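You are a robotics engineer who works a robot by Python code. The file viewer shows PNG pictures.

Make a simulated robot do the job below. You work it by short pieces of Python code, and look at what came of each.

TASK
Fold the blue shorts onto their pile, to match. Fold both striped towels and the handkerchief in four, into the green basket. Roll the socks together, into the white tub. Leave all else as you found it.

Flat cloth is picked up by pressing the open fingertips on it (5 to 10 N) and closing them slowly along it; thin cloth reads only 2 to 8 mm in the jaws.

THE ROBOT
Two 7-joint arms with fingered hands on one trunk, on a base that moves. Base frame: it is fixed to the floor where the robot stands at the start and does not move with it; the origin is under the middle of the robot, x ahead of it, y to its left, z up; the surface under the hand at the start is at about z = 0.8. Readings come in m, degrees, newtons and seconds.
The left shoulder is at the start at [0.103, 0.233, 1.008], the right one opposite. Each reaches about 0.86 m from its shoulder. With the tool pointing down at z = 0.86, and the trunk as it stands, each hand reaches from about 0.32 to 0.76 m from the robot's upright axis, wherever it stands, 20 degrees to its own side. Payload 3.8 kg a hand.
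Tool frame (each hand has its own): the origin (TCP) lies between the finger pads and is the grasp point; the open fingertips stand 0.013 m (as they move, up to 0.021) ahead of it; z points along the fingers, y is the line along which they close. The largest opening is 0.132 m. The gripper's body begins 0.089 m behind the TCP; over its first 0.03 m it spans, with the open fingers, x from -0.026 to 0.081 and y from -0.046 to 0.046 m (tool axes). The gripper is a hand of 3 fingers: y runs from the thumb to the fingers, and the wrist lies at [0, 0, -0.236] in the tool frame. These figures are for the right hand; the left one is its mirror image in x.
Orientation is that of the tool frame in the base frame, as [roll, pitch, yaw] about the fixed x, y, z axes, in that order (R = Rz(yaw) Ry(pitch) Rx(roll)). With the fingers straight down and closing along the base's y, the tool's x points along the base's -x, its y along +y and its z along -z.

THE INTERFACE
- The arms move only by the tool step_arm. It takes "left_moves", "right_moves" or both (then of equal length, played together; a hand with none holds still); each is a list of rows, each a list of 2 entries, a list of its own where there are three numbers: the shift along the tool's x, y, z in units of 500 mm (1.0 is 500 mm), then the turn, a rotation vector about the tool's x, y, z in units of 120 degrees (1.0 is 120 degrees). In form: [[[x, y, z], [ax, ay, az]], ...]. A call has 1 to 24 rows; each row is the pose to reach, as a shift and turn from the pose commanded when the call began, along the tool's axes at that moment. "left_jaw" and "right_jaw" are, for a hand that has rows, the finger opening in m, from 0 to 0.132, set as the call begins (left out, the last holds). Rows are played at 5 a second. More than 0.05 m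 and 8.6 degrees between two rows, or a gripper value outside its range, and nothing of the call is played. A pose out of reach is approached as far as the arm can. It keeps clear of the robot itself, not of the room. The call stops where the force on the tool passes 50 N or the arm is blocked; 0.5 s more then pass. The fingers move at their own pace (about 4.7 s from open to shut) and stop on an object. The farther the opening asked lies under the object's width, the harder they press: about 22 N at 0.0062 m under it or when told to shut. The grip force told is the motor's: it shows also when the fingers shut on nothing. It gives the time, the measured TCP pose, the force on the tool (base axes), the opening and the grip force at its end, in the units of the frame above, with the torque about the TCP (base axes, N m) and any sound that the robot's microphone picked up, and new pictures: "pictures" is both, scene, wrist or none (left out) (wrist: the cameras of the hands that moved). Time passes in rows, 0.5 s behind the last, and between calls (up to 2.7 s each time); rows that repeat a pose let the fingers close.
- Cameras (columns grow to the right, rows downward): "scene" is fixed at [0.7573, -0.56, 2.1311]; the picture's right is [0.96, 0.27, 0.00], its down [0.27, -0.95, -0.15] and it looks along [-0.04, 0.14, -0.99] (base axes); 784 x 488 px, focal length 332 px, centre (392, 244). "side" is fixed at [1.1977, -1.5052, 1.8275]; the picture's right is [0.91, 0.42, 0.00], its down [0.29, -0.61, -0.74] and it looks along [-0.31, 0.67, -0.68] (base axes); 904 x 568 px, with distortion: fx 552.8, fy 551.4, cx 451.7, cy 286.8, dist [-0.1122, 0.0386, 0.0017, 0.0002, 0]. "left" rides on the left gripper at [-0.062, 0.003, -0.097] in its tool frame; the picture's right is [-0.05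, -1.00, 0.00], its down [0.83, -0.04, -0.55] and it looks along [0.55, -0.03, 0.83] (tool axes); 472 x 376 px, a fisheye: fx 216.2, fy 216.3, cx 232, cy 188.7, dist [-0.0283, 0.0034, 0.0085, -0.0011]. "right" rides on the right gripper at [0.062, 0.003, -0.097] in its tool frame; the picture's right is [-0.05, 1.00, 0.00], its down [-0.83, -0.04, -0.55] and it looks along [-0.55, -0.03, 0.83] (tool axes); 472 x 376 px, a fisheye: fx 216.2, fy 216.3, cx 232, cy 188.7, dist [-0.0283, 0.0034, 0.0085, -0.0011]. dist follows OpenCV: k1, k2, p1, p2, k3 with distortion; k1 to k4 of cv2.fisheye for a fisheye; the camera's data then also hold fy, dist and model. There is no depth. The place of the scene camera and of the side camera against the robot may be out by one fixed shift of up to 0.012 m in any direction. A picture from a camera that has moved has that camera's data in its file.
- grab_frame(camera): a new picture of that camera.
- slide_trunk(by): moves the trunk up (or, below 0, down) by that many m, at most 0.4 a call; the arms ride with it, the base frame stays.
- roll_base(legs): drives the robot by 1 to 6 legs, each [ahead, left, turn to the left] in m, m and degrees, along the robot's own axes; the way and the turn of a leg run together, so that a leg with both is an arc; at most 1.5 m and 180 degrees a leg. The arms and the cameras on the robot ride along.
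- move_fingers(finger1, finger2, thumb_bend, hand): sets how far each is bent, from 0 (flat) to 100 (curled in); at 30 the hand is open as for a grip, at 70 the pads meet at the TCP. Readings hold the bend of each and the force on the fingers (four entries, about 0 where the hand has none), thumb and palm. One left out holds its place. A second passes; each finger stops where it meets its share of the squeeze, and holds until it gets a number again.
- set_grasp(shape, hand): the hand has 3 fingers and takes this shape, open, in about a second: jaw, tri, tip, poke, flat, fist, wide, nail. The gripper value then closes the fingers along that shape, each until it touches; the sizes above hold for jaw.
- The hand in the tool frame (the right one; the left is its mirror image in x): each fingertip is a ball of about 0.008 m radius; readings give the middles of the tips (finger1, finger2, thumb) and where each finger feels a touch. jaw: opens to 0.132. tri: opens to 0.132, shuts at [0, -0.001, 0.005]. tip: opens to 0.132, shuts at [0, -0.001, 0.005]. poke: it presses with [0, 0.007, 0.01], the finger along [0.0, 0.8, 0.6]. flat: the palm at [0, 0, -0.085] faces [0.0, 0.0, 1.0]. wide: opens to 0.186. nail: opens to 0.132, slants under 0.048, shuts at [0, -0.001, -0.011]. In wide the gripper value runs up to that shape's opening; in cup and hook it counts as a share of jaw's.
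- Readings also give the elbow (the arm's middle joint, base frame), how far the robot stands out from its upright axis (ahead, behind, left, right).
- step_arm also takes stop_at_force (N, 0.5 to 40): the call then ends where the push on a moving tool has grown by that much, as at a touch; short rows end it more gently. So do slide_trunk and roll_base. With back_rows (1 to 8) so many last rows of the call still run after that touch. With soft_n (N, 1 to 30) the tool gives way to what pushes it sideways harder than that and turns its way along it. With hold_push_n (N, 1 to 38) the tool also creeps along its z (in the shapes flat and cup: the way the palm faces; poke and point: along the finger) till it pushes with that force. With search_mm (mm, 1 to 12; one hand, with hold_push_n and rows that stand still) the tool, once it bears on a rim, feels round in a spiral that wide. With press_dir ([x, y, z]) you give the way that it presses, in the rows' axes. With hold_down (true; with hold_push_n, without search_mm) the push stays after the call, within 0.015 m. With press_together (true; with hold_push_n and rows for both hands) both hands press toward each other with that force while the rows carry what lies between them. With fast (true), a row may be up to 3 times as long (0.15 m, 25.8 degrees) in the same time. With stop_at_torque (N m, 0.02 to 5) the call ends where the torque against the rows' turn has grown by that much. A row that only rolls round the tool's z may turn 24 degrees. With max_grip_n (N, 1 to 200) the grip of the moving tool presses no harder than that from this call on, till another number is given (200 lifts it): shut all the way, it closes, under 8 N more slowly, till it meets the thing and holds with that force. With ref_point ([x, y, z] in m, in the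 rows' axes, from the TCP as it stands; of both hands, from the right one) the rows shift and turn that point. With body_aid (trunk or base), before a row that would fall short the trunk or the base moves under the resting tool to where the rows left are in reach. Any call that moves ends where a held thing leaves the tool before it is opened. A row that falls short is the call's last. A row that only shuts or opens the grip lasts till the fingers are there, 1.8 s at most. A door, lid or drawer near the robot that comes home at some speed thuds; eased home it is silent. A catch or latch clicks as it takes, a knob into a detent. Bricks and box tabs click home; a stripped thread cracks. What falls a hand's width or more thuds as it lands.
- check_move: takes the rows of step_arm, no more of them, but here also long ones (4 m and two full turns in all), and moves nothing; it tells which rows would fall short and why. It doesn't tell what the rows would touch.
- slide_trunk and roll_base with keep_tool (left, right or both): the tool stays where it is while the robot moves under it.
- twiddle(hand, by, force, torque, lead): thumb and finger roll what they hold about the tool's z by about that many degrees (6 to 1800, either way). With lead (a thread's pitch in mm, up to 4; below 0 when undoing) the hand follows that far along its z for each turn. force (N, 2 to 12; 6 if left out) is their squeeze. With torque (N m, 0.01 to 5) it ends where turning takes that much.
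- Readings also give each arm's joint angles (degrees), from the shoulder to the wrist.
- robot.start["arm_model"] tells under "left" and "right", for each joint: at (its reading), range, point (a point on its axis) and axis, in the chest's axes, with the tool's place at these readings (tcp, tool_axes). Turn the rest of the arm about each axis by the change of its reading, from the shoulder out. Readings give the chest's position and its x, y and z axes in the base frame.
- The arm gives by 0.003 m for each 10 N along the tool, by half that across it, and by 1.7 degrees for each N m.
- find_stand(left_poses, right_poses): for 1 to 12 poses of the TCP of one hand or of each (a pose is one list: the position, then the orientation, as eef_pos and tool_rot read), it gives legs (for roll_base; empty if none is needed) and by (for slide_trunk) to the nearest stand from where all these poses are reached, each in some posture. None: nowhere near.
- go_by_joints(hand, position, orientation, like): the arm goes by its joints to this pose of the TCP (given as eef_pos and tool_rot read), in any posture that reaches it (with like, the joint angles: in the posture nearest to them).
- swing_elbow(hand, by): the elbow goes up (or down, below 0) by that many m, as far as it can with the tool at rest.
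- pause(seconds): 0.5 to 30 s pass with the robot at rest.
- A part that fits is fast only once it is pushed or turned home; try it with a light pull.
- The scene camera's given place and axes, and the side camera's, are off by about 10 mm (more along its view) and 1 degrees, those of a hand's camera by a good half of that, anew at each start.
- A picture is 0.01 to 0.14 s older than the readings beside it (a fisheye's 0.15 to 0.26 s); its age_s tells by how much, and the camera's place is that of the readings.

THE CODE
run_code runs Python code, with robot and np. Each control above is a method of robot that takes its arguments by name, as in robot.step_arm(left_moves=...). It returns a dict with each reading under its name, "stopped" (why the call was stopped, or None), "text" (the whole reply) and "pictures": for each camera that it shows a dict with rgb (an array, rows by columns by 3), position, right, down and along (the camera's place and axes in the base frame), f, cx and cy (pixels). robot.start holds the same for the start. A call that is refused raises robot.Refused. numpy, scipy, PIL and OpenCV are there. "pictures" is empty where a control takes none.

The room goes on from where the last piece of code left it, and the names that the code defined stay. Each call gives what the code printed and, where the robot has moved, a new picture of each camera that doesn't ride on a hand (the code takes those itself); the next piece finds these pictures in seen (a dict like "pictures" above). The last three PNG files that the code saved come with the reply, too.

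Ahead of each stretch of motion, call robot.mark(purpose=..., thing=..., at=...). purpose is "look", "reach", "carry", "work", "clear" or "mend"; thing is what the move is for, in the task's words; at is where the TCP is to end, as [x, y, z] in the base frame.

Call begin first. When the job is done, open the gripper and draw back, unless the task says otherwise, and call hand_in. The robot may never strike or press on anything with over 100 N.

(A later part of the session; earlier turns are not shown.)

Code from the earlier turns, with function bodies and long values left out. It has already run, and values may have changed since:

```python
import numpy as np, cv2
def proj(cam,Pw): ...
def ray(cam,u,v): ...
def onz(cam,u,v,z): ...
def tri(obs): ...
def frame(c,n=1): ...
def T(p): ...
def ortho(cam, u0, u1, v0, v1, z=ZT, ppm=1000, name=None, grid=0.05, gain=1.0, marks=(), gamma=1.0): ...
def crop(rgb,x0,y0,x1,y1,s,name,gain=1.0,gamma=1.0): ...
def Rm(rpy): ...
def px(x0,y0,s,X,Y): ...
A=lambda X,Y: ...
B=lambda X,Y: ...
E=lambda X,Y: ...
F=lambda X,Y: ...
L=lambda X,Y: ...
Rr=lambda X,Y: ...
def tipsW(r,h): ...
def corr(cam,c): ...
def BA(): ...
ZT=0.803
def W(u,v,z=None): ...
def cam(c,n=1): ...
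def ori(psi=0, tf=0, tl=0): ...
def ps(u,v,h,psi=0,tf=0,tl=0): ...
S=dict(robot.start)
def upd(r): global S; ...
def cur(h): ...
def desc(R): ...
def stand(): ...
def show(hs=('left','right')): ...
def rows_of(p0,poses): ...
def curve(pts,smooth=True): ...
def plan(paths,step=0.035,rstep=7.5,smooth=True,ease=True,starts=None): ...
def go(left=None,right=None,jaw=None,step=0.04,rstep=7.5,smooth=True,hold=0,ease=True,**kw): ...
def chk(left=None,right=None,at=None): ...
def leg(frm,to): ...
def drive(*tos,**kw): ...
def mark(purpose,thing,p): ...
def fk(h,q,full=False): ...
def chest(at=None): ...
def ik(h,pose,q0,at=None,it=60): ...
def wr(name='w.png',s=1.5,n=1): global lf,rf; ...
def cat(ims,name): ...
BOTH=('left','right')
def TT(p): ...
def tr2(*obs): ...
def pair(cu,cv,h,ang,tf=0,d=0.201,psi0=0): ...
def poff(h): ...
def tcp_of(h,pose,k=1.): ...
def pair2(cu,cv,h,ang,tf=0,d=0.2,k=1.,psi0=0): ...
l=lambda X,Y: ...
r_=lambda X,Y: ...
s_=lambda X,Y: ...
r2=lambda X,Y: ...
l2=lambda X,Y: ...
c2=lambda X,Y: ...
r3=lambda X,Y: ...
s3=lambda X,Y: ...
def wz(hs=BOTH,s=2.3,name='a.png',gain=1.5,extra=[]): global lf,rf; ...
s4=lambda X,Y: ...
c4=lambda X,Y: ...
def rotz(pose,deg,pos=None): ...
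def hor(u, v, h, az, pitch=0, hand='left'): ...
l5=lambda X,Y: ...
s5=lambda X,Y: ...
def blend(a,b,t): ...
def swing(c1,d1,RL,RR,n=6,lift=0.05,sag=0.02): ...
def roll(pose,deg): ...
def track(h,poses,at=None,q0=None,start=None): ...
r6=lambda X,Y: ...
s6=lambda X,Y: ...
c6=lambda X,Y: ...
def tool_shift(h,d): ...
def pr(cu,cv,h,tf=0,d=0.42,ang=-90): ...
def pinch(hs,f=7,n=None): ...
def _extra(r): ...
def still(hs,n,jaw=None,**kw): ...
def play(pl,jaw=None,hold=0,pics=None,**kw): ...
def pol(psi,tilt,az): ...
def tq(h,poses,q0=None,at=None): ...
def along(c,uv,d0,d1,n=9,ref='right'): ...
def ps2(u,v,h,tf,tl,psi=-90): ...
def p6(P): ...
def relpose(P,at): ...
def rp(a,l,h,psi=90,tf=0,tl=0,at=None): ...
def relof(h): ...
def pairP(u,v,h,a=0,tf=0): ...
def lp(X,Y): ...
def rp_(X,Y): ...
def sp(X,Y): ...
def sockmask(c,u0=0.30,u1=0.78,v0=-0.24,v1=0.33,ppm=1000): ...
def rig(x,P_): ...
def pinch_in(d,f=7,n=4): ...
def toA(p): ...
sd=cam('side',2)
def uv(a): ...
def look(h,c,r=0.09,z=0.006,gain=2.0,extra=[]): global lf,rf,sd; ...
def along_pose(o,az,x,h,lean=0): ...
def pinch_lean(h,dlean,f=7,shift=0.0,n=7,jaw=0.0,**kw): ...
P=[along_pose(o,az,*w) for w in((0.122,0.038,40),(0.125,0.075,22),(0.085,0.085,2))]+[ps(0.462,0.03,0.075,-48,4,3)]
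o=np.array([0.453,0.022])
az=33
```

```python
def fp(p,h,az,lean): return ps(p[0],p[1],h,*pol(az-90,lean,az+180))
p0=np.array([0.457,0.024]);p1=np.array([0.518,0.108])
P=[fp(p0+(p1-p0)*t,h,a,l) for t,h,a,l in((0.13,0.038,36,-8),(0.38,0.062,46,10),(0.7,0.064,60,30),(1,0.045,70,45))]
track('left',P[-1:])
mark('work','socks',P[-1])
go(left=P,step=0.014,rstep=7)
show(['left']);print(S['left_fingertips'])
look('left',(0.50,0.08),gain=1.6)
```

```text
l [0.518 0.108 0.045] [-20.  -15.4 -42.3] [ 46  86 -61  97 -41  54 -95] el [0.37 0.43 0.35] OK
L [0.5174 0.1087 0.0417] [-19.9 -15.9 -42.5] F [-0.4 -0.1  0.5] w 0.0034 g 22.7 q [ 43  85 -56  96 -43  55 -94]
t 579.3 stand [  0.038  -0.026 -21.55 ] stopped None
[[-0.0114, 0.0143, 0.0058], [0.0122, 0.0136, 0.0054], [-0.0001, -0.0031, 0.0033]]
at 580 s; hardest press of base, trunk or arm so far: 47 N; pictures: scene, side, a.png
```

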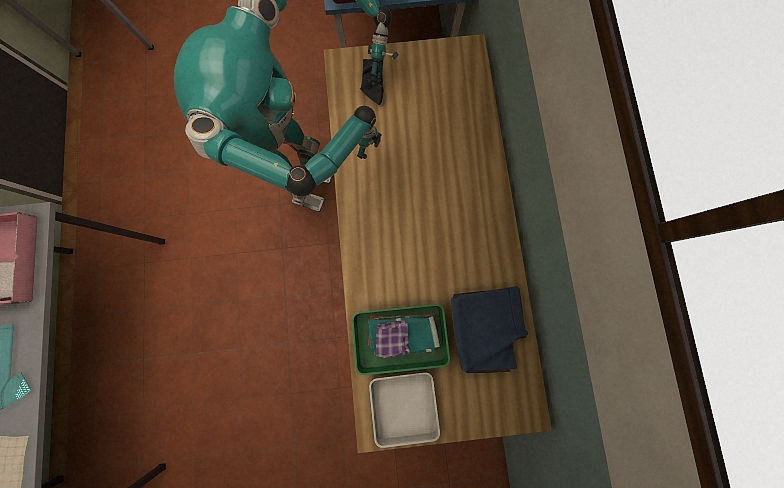

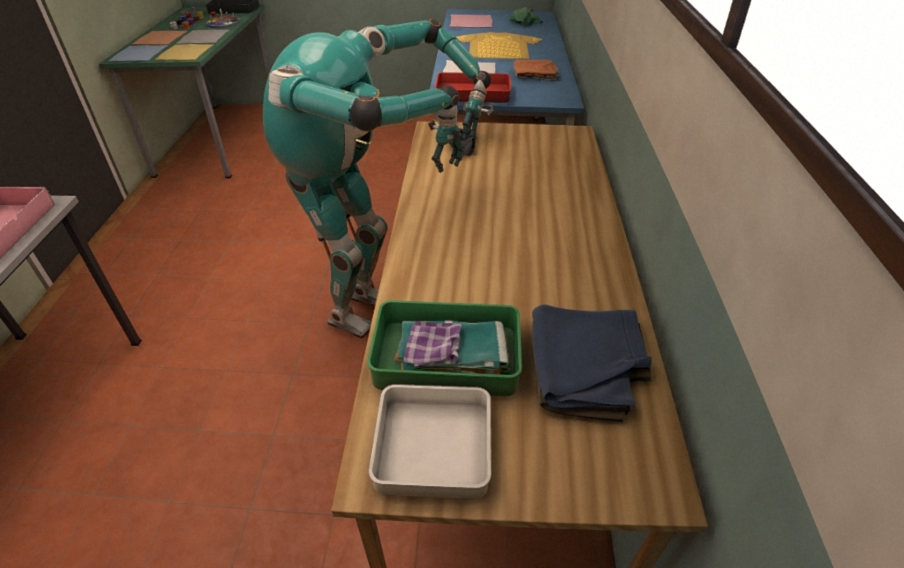

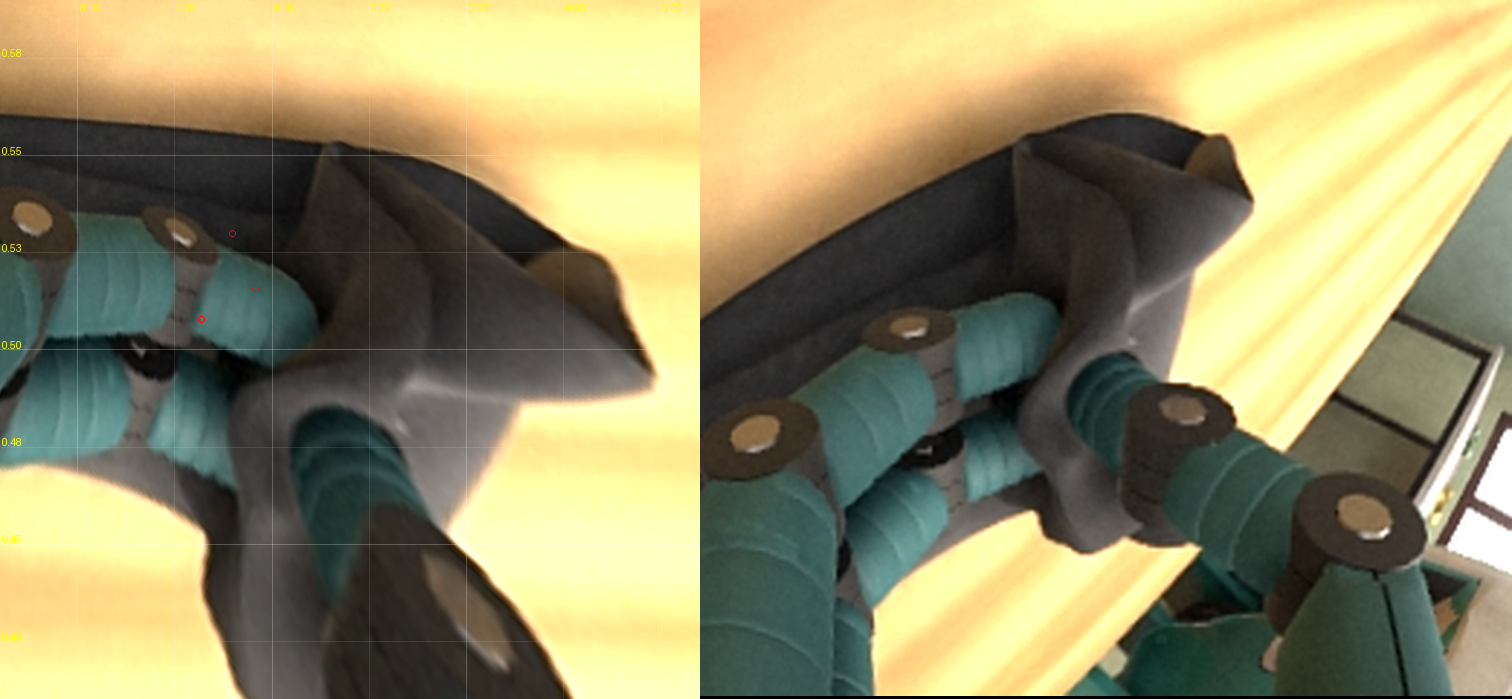

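```python
go(left=fp(p1+0.006*uv(72),0.039,72,47),step=0.01)
still(['left'],4,jaw=0.028)
P=[fp(p1+0.032*uv(75),0.043,74,42),fp(p1+0.035*uv(75),0.082,74,22),fp((0.508,0.095),0.092,72,2),fp((0.497,0.06),0.08,70,-6)]
mark('reach','socks',ps(0.495,0.055,0.02))
go(left=P,step=0.025,rstep=8,jaw={'left':0.04})
show(['left'])
look('left',(0.50,0.10),gain=1.6,r=0.1)
sc=cam('scene',3);cat([ortho(sc,0.38,0.65,-0.05,0.30,z=ZT+0.008,ppm=2200,gain=2),crop(sd['rgb'],425,105,505,175,8,'o.png',gain=1.8)],'o.png')
```

```text
L [0.4971 0.0593 0.0804] [-20.    1.9   5.8] F [-0.8  0.3 -0.4] w 0.0398 g 0.0 q [ 75  70 -69 119 -99  87 -22]
t 585.7 stand [  0.038  -0.026 -21.45 ] stopped None
at 586 s; hardest press of base, trunk or arm so far: 47 N; pictures: scene, side, a.png, o.png
```

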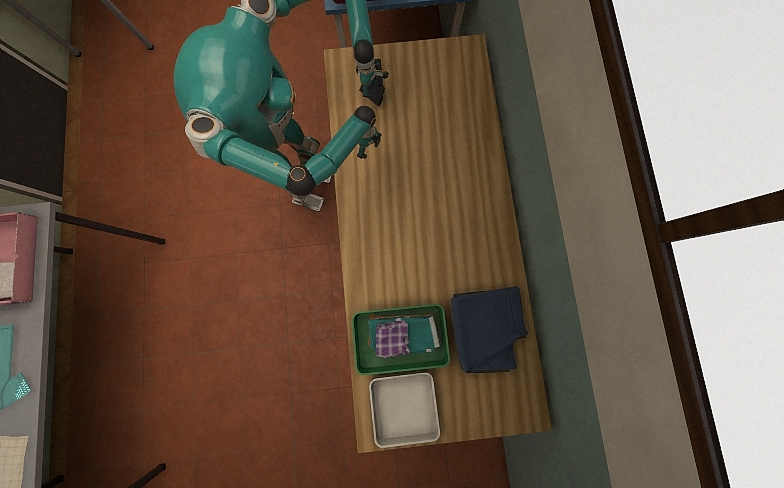

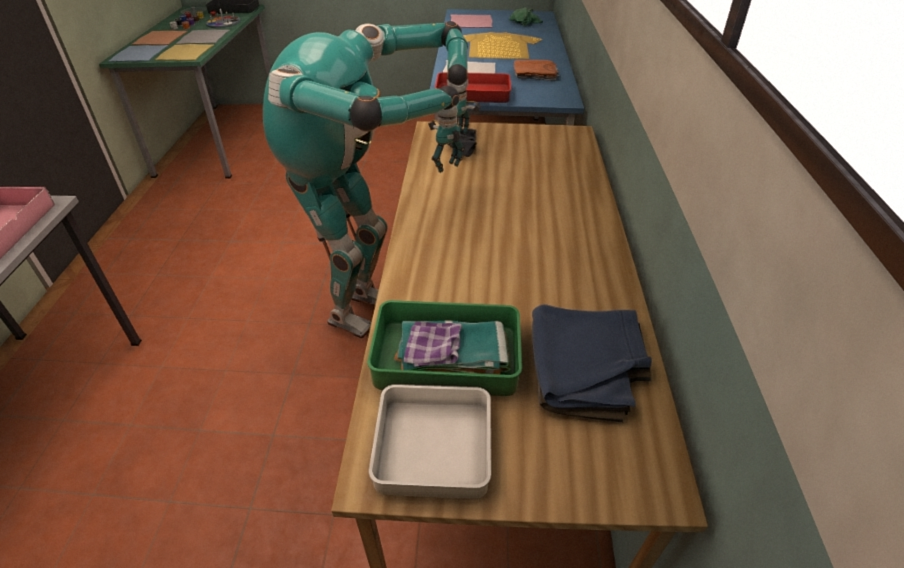

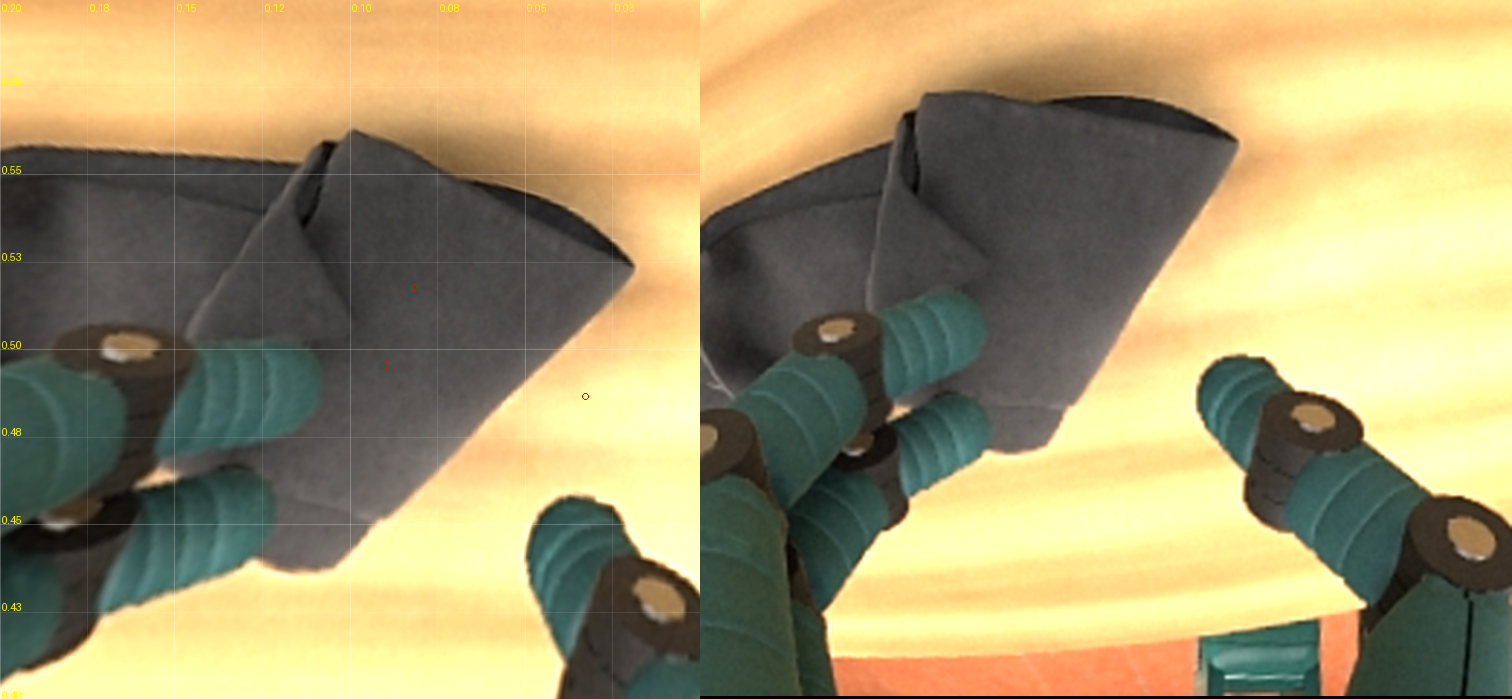

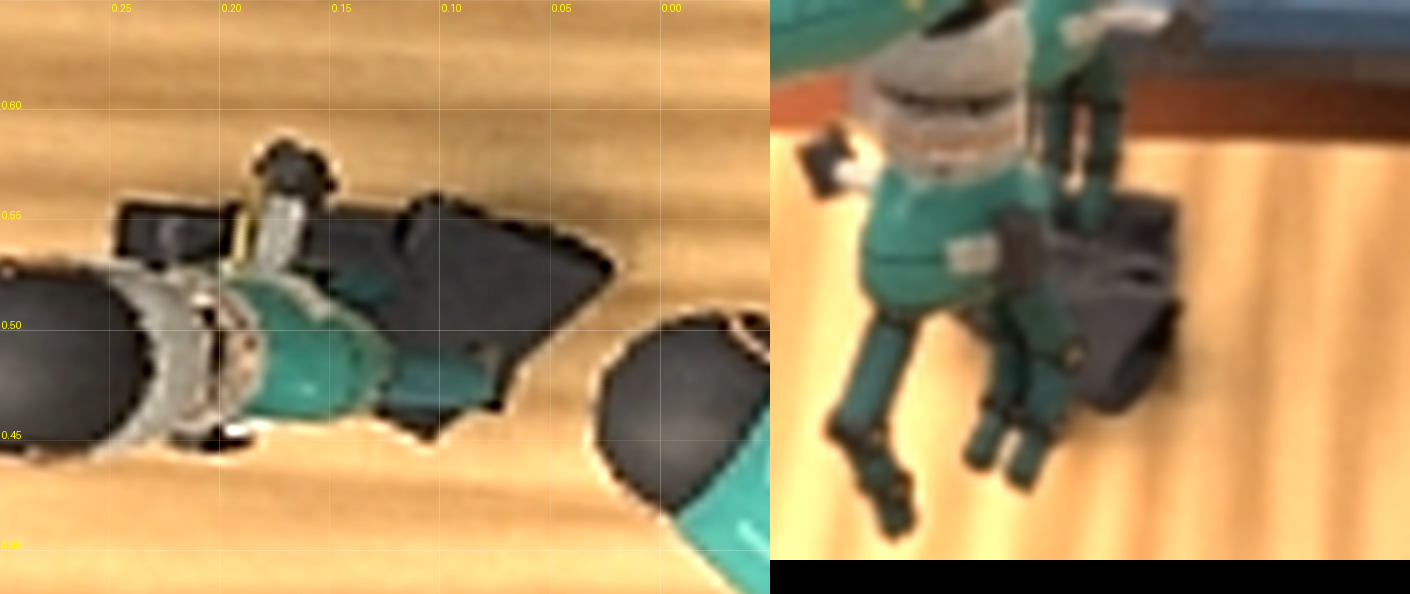

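```python
o=np.array([0.490,0.058]);az=45
go(left=[along_pose(o,az,0.001,0.055,-9),along_pose(o,az,0.005,0.03,-11)],jaw={'left':0.04},step=0.016)
pinch_lean('left',-9,n=6)
look('left',o+0.03*uv(az),gain=1.6)
```

```text
L [0.4951 0.0628 0.0192] [-44.9   8.    7.4] F [-1.3 -0.1  5.2] w 0.0401 g 0.1 q [  70   66  -76  120 -113   84  -41]
t 589.6 stand [  0.038  -0.026 -21.55 ] stopped None
torque [0.18, -0.17, 0.01]
L [0.4973 0.0642 0.0169] [-44.8  14.6  14.3] F [-0.   1.8  6.6] w 0.0065 g 21.9 q [  72   61  -80  121 -120   92  -34]
t 592.6 stand [  0.038  -0.026 -21.45 ] stopped None
[[-0.0117, 0.0182, 0.0065], [0.0116, 0.0189, 0.0044], [0.0003, -0.0016, 0.0027]]
at 593 s; hardest press of base, trunk or arm so far: 47 N; pictures: scene, side, a.png
```

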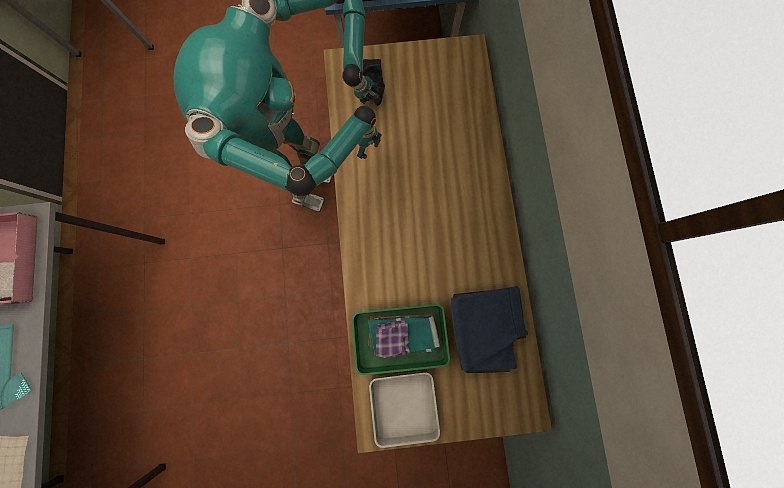

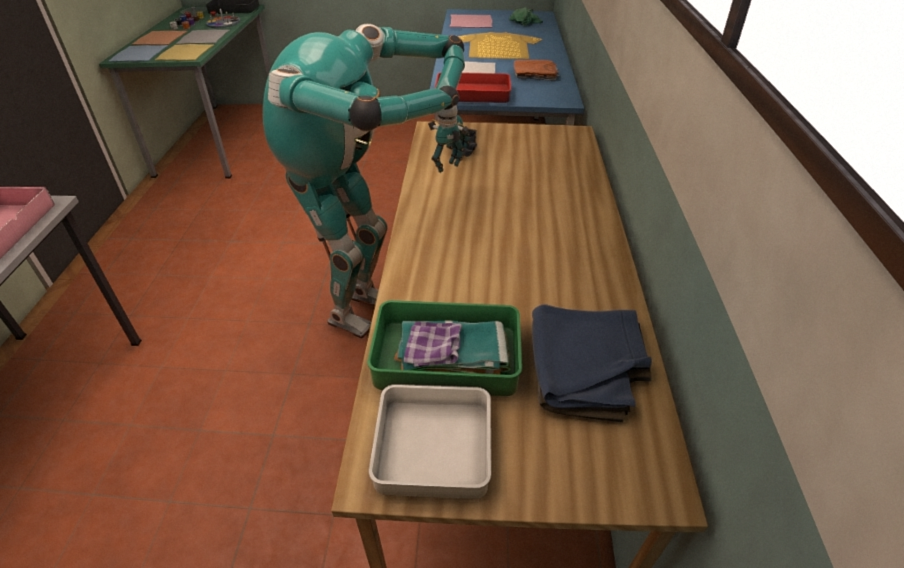

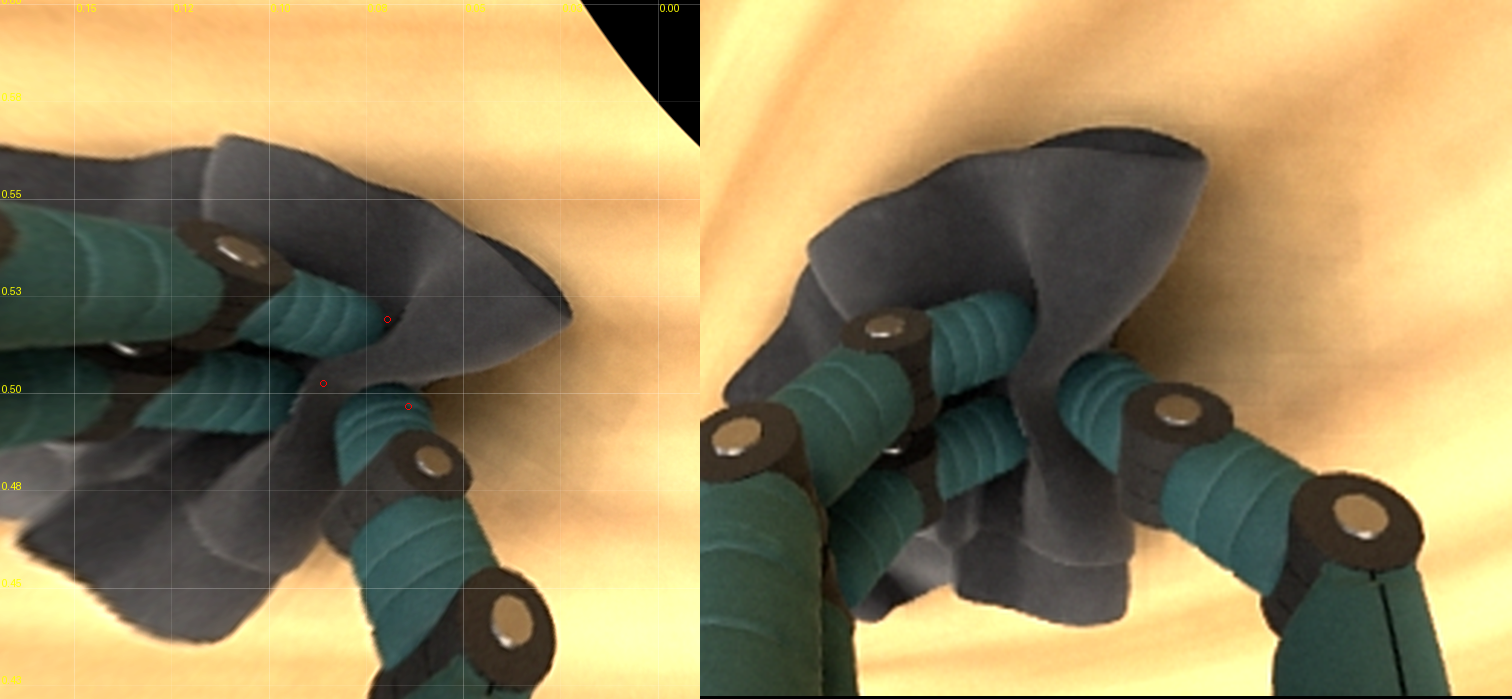

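```python
p0=np.array([0.497,0.064]);p1=np.array([0.527,0.192])
P=[fp(p0+(p1-p0)*t,h,a,l) for t,h,a,l in((0.12,0.045,50,-9),(0.38,0.076,64,10),(0.7,0.078,82,30),(1,0.052,95,45))]
track('left',P)
mark('work','socks',P[-1])
go(left=P,step=0.016,rstep=7.5)
show(['left']);print(S['left_fingertips'])
look('left',(0.52,0.17),gain=1.6,r=0.1)
sc=cam('scene',3);cat([ortho(sc,0.40,0.67,0.02,0.33,z=ZT+0.008,ppm=2200,gain=2),crop(sd['rgb'],425,95,505,165,8,'o.png',gain=1.8)],'o.png')
```

```text
l [0.501 0.079 0.045] [-40.    5.8   6.9] [  71   71  -73  121 -107   84  -41] el [0.44 0.34 0.35] OK
l [0.508 0.113 0.076] [-26.   -4.4  -9. ] [ 64  86 -65 117 -85  69 -50] el [0.39 0.41 0.39] OK
l [0.518 0.154 0.078] [ -8.   -4.2 -29.7] [ 49 100 -62 111 -57  47 -68] el [0.34 0.45 0.42] OK
l [0.527 0.192 0.052] [  5.    3.9 -44.8] [  32  102  -61  104  -18   36 -103] el [0.31 0.46 0.42] OK
L [0.5267 0.1921 0.0484] [  5.3   3.6 -45.1] F [-0.7 -0.1  0.7] w 0.0048 g 22.2 q [  30  102  -58  104  -19   36 -102]
t 595.9 stand [  0.038  -0.026 -21.55 ] stopped None
[[-0.012, 0.016, 0.0052], [0.0121, 0.0169, 0.0042], [0.0, -0.003, 0.003]]
at 596 s; hardest press of base, trunk or arm so far: 47 N; pictures: scene, side, a.png, o.png
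```

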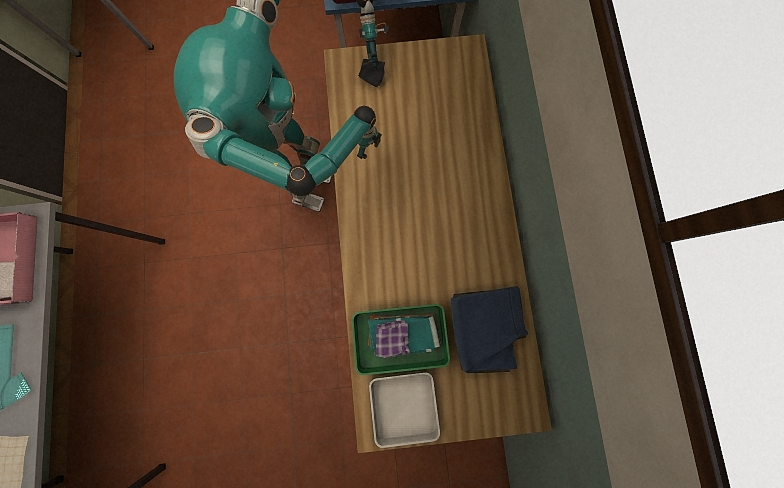

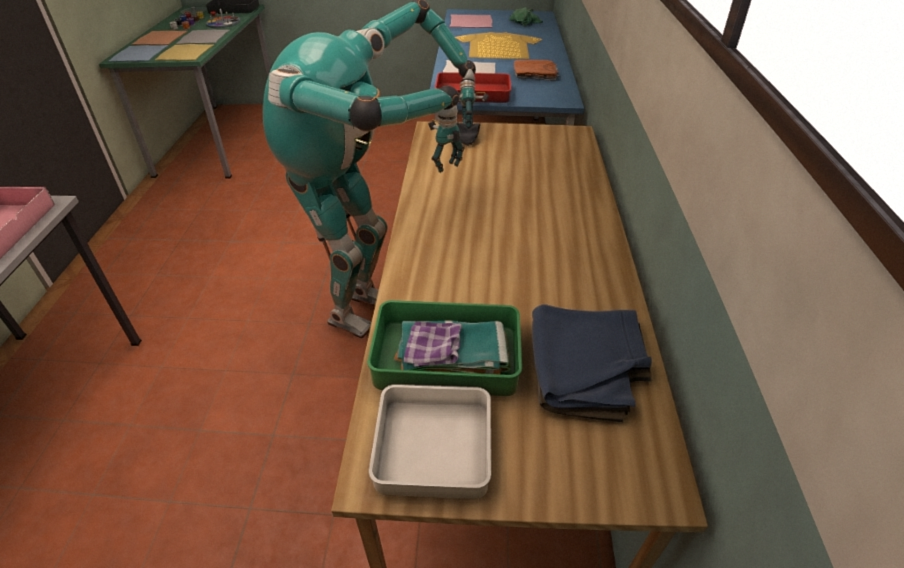

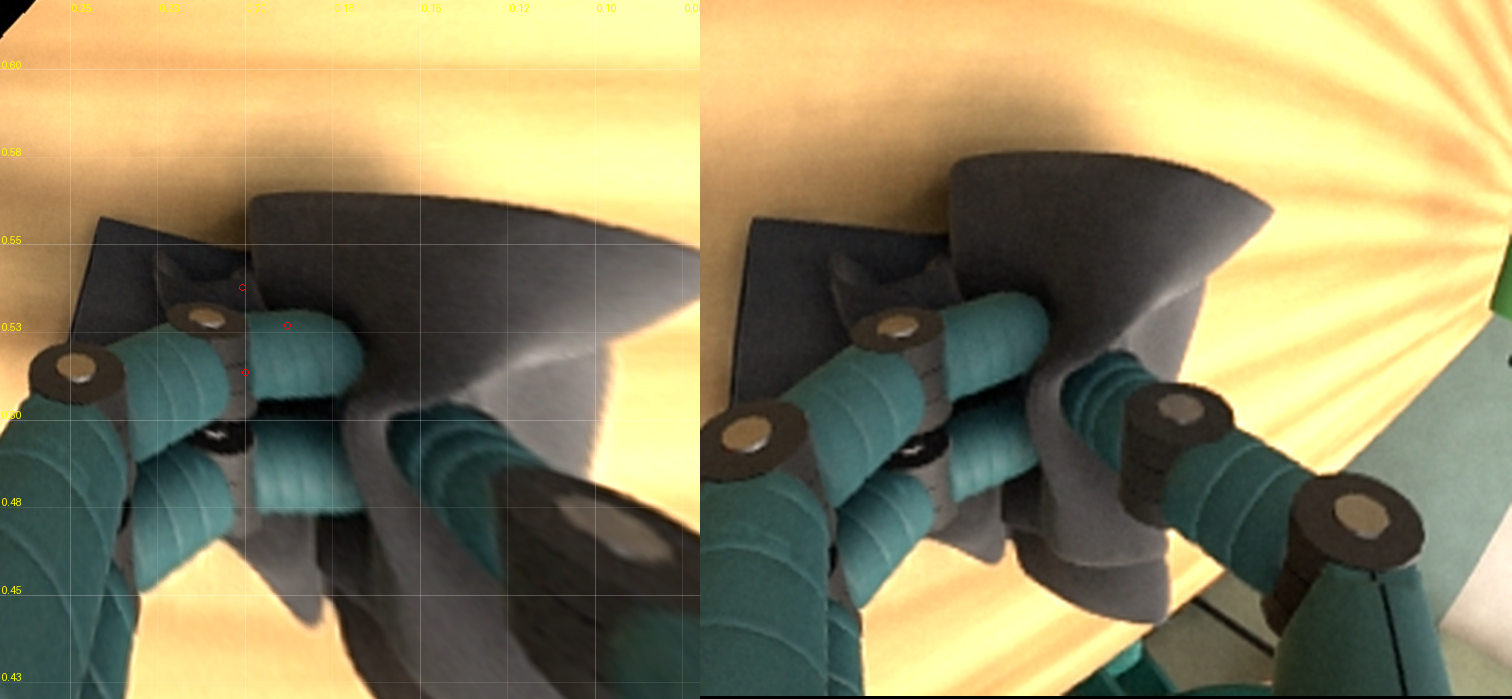

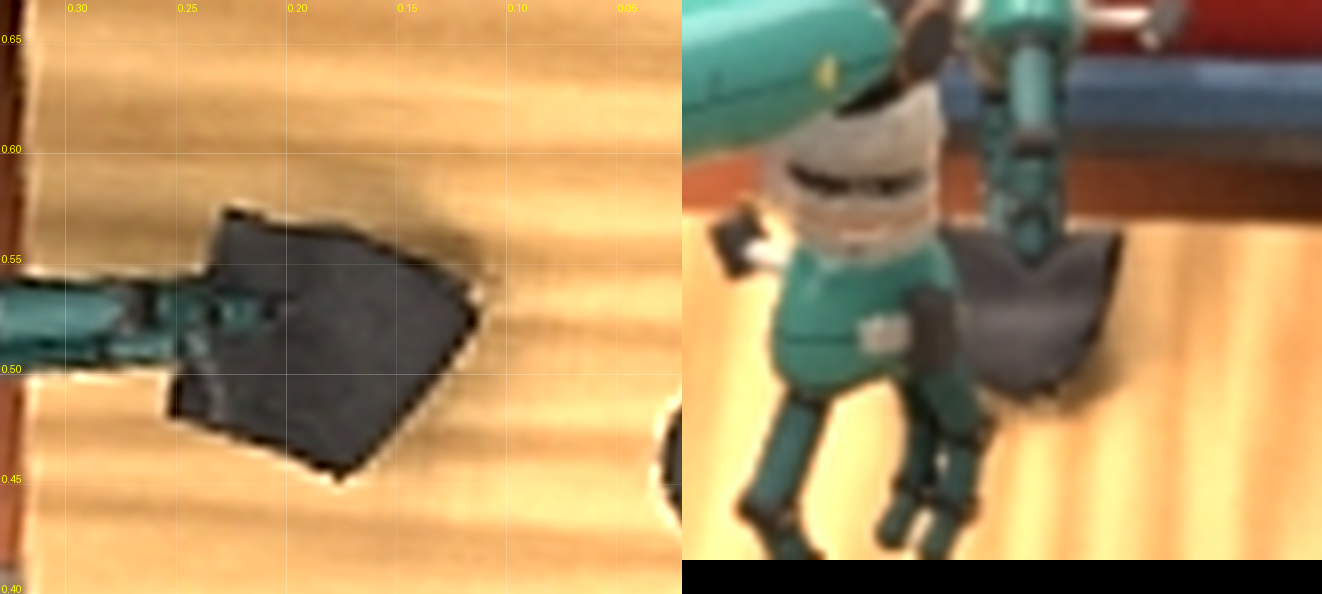

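```python
go(left=fp(p1+0.008*uv(88),0.045,93,48),step=0.01)
still(['left'],4,jaw=0.03)
P=[fp(p1+0.034*uv(88),0.05,92,43),fp(p1+0.036*uv(88),0.092,85,22),fp((0.515,0.185),0.105,70,2),fp((0.50,0.155),0.095,60,-6)]
mark('reach','socks',ps(0.495,0.15,0.02))
go(left=P,step=0.025,rstep=8,jaw={'left':0.05})
show(['left'])
look('left',(0.52,0.18),gain=1.6,r=0.1)
sc=cam('scene',3);cat([ortho(sc,0.40,0.67,0.02,0.33,z=ZT+0.008,ppm=2200,gain=2),crop(sd['rgb'],425,95,505,165,8,'o.png',gain=1.8)],'o.png')
```

```text
L [0.4994 0.1557 0.0957] [-30.3   3.2   5. ] F [-0.6  0.4 -0.7] w 0.0496 g 0.0 q [ 60  87 -56 126 -98  84 -44]
t 601.0 stand [  0.038  -0.026 -21.45 ] stopped None
at 601 s; hardest press of base, trunk or arm so far: 47 N; pictures: scene, side, a.png, o.png
```

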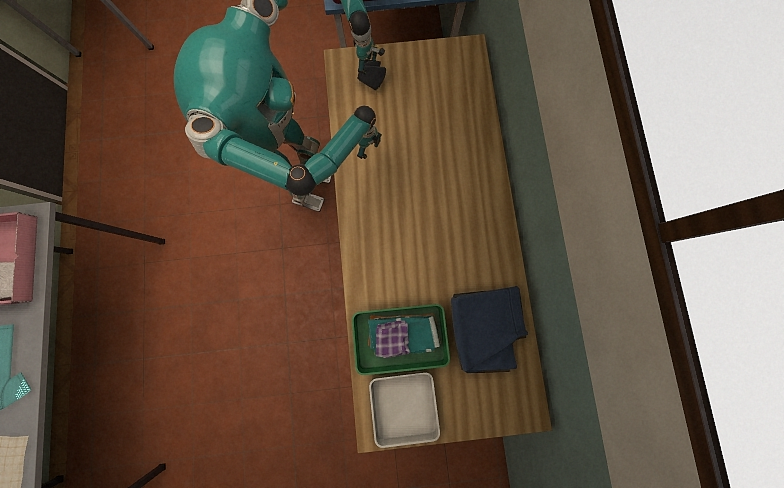

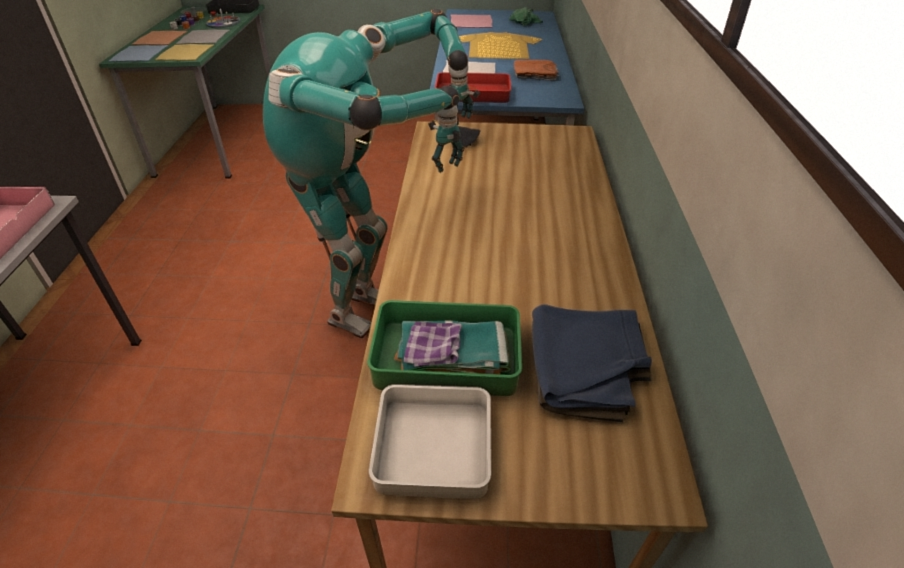

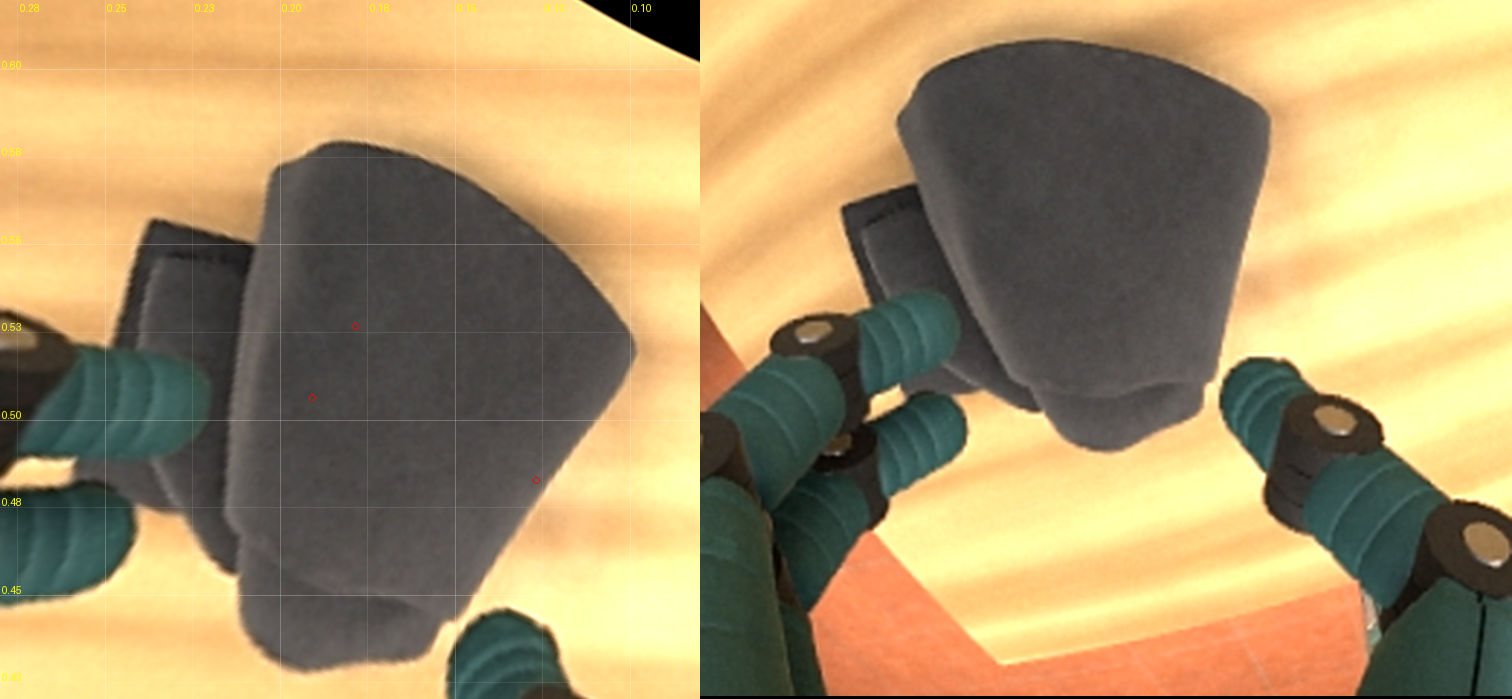

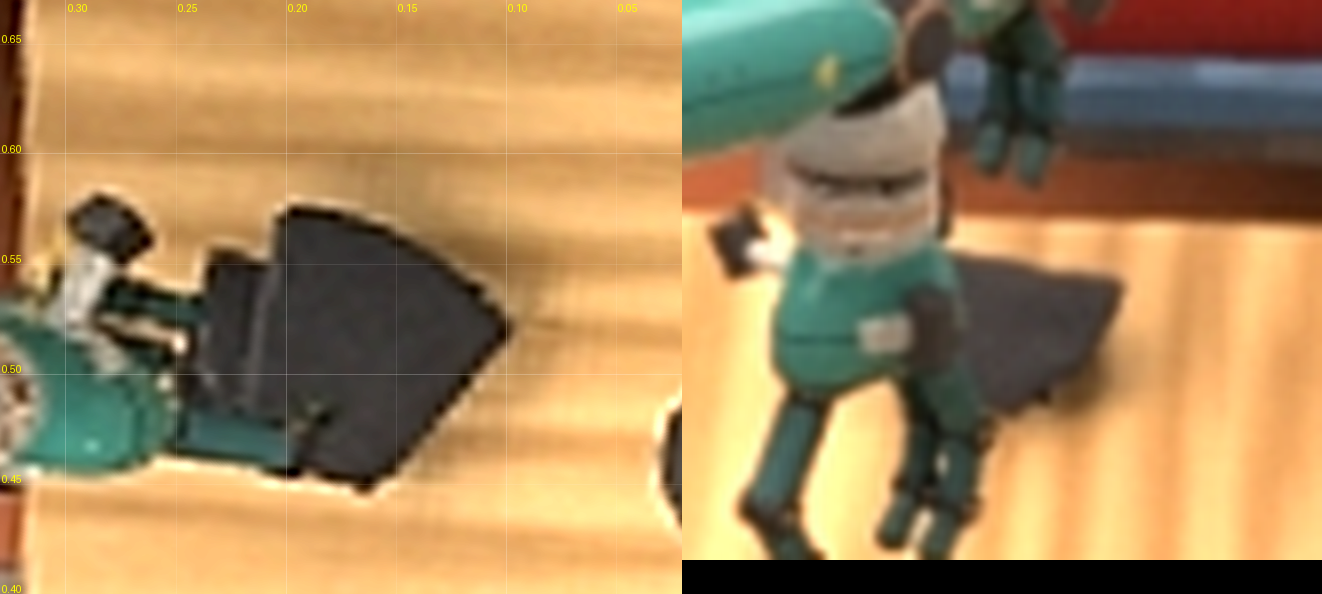

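```python
o=np.array([0.492,0.128]);az=50
go(left=[along_pose(o,az,0.002,0.06,-9),along_pose(o,az,0.009,0.032,-12)],jaw={'left':0.046},step=0.018)
pinch_lean('left',-9,n=7)
look('left',o+0.03*uv(az),gain=1.6)
```

```text
L [0.4994 0.1363 0.0199] [-39.6   7.7   9.3] F [-2.  -0.8  5.3] w 0.0459 g 0.1 q [  57   76  -64  124 -115   85  -44]
t 606.3 stand [  0.038  -0.026 -21.55 ] stopped None
torque [0.23, -0.12, 0.02]
L [0.5016 0.1374 0.0181] [-39.6  13.8  16.2] F [0.8 1.1 7.1] w 0.0092 g 22.2 q [  59   71  -67  125 -124   94  -38]
t 609.0 stand [  0.038  -0.026 -21.55 ] stopped None
[[-0.0116, 0.0147, 0.0069], [0.0115, 0.0194, 0.0037], [-0.0001, -0.0061, 0.0029]]
at 609 s; hardest press of base, trunk or arm so far: 47 N; pictures: scene, side, a.png
```

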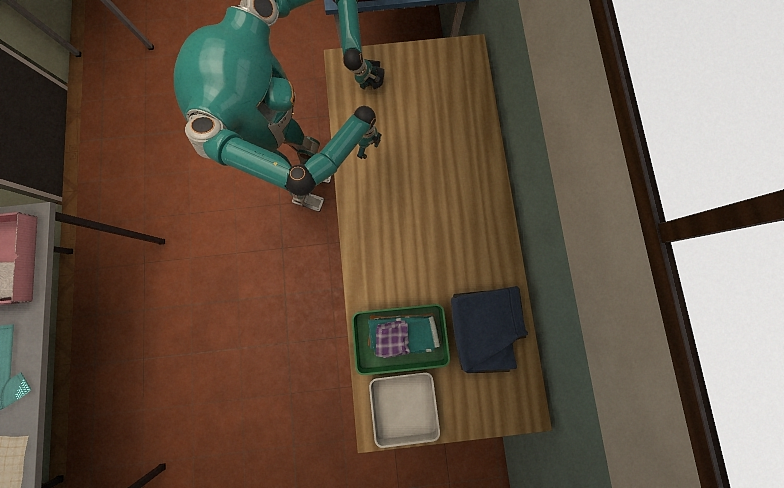

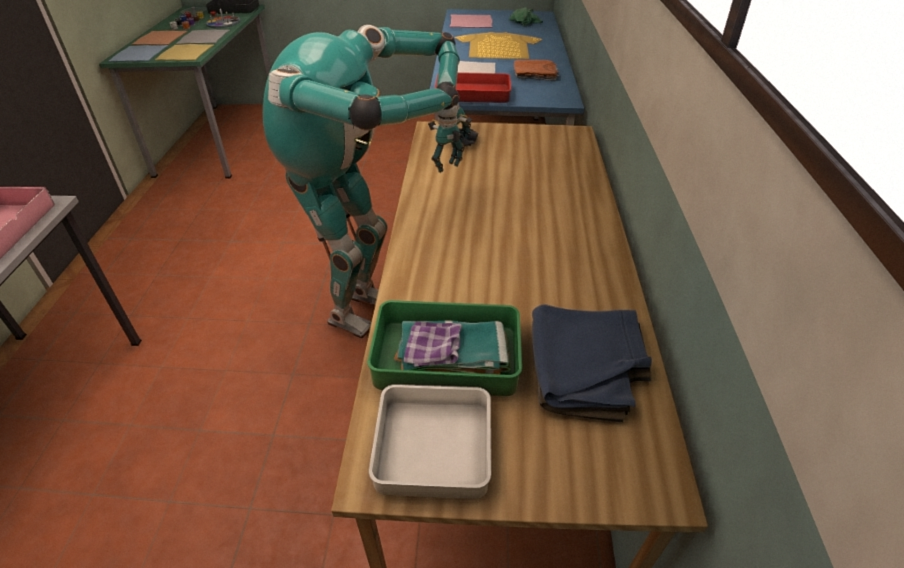

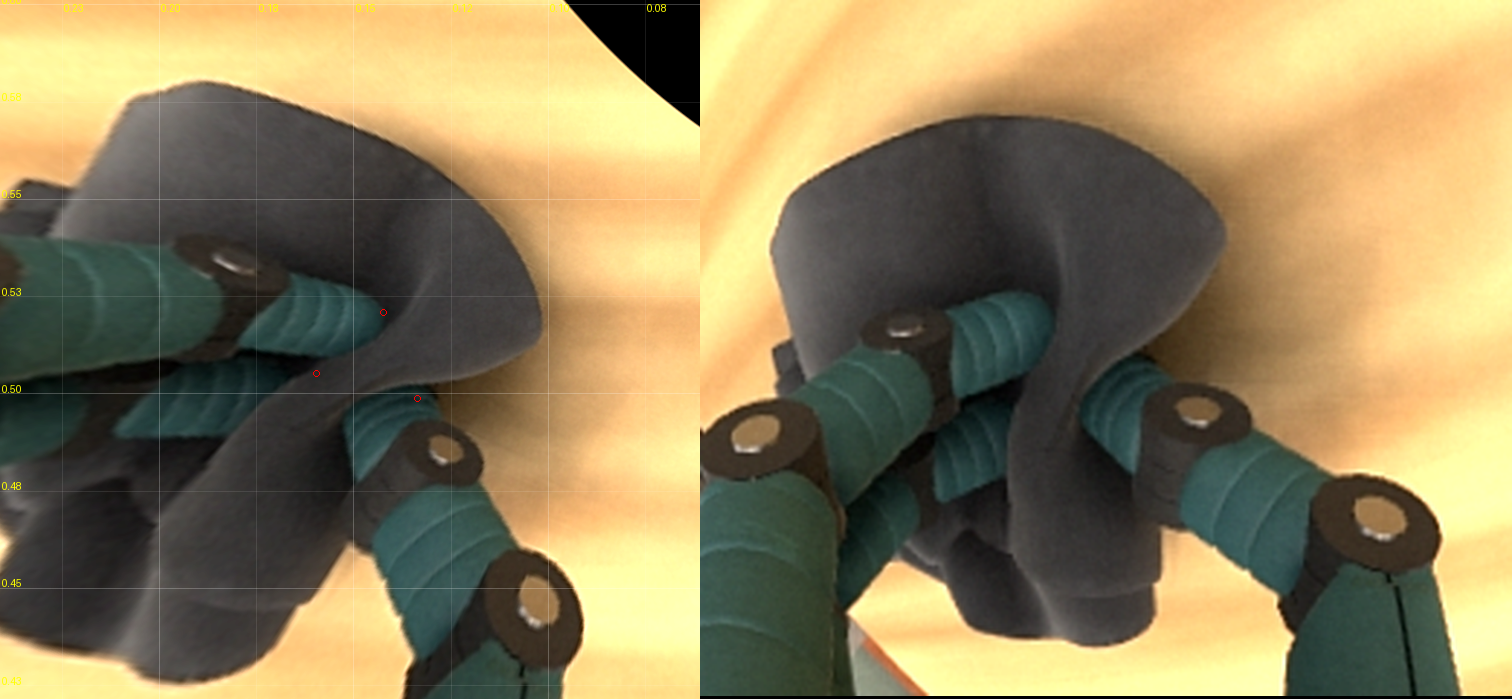

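```python
show(BOTH); print(stand())
```

```text
L [0.5016 0.1374 0.0181] [-39.6  13.8  16.2] F [0.8 1.1 7.1] w 0.0092 g 22.2 q [  59   71  -67  125 -124   94  -38]
R [ 0.4707 -0.2206  0.1091] [-39.9  -0.1   0.2] F [ 0.4 -0.7 -0.1] w 0.0469 g 0.1 q [ 97  35 -81  87  92 -82   0]
t 609.0 stand [  0.038  -0.026 -21.55 ] stopped None
[  0.03760601  -0.02592543 -21.55      ]
at 609 s; hardest press of base, trunk or arm so far: 47 N; pictures: none, as the robot has not moved
```

```python
path=[fp((0.50,0.135),0.05,55,-8),fp((0.505,0.14),0.082,68,10),fp((0.515,0.175),0.078,88,30),fp((0.52,0.205),0.052,100,45)]
track('left',path)
look('left',(0.51,0.17),r=0.11,z=0.02)
sd=cam('side',4); sc=cam('scene',4)
a=ortho(sd,0.35,0.70,-0.0,0.35,z=ZT+0.02,ppm=2000,gain=1.5)
b=ortho(sc,0.35,0.70,-0.0,0.35,z=ZT+0.02,ppm=2000,gain=1.5)
cat([a,b],'b.png')
```

```text
l [0.5   0.135 0.05 ] [-35.    4.6   6.6] [  58   79  -59  124 -107   85  -44] el [0.4  0.39 0.35] OK
l [0.505 0.14  0.082] [-22.   -3.7  -9.3] [ 52  90 -52 118 -85  70 -50] el [0.37 0.43 0.38] OK
l [0.515 0.175 0.078] [ -2.  -1. -30.] [ 35 103 -50 113 -56  43 -66] el [0.32 0.46 0.43] OK
l [0.52  0.205 0.052] [ 10.    7.8 -44.3] [  19  105  -50  107  -12   31 -106] el [0.3  0.47 0.43] OK
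at 609 s; hardest press of base, trunk or arm so far: 47 N; pictures: a.png, b.png
```

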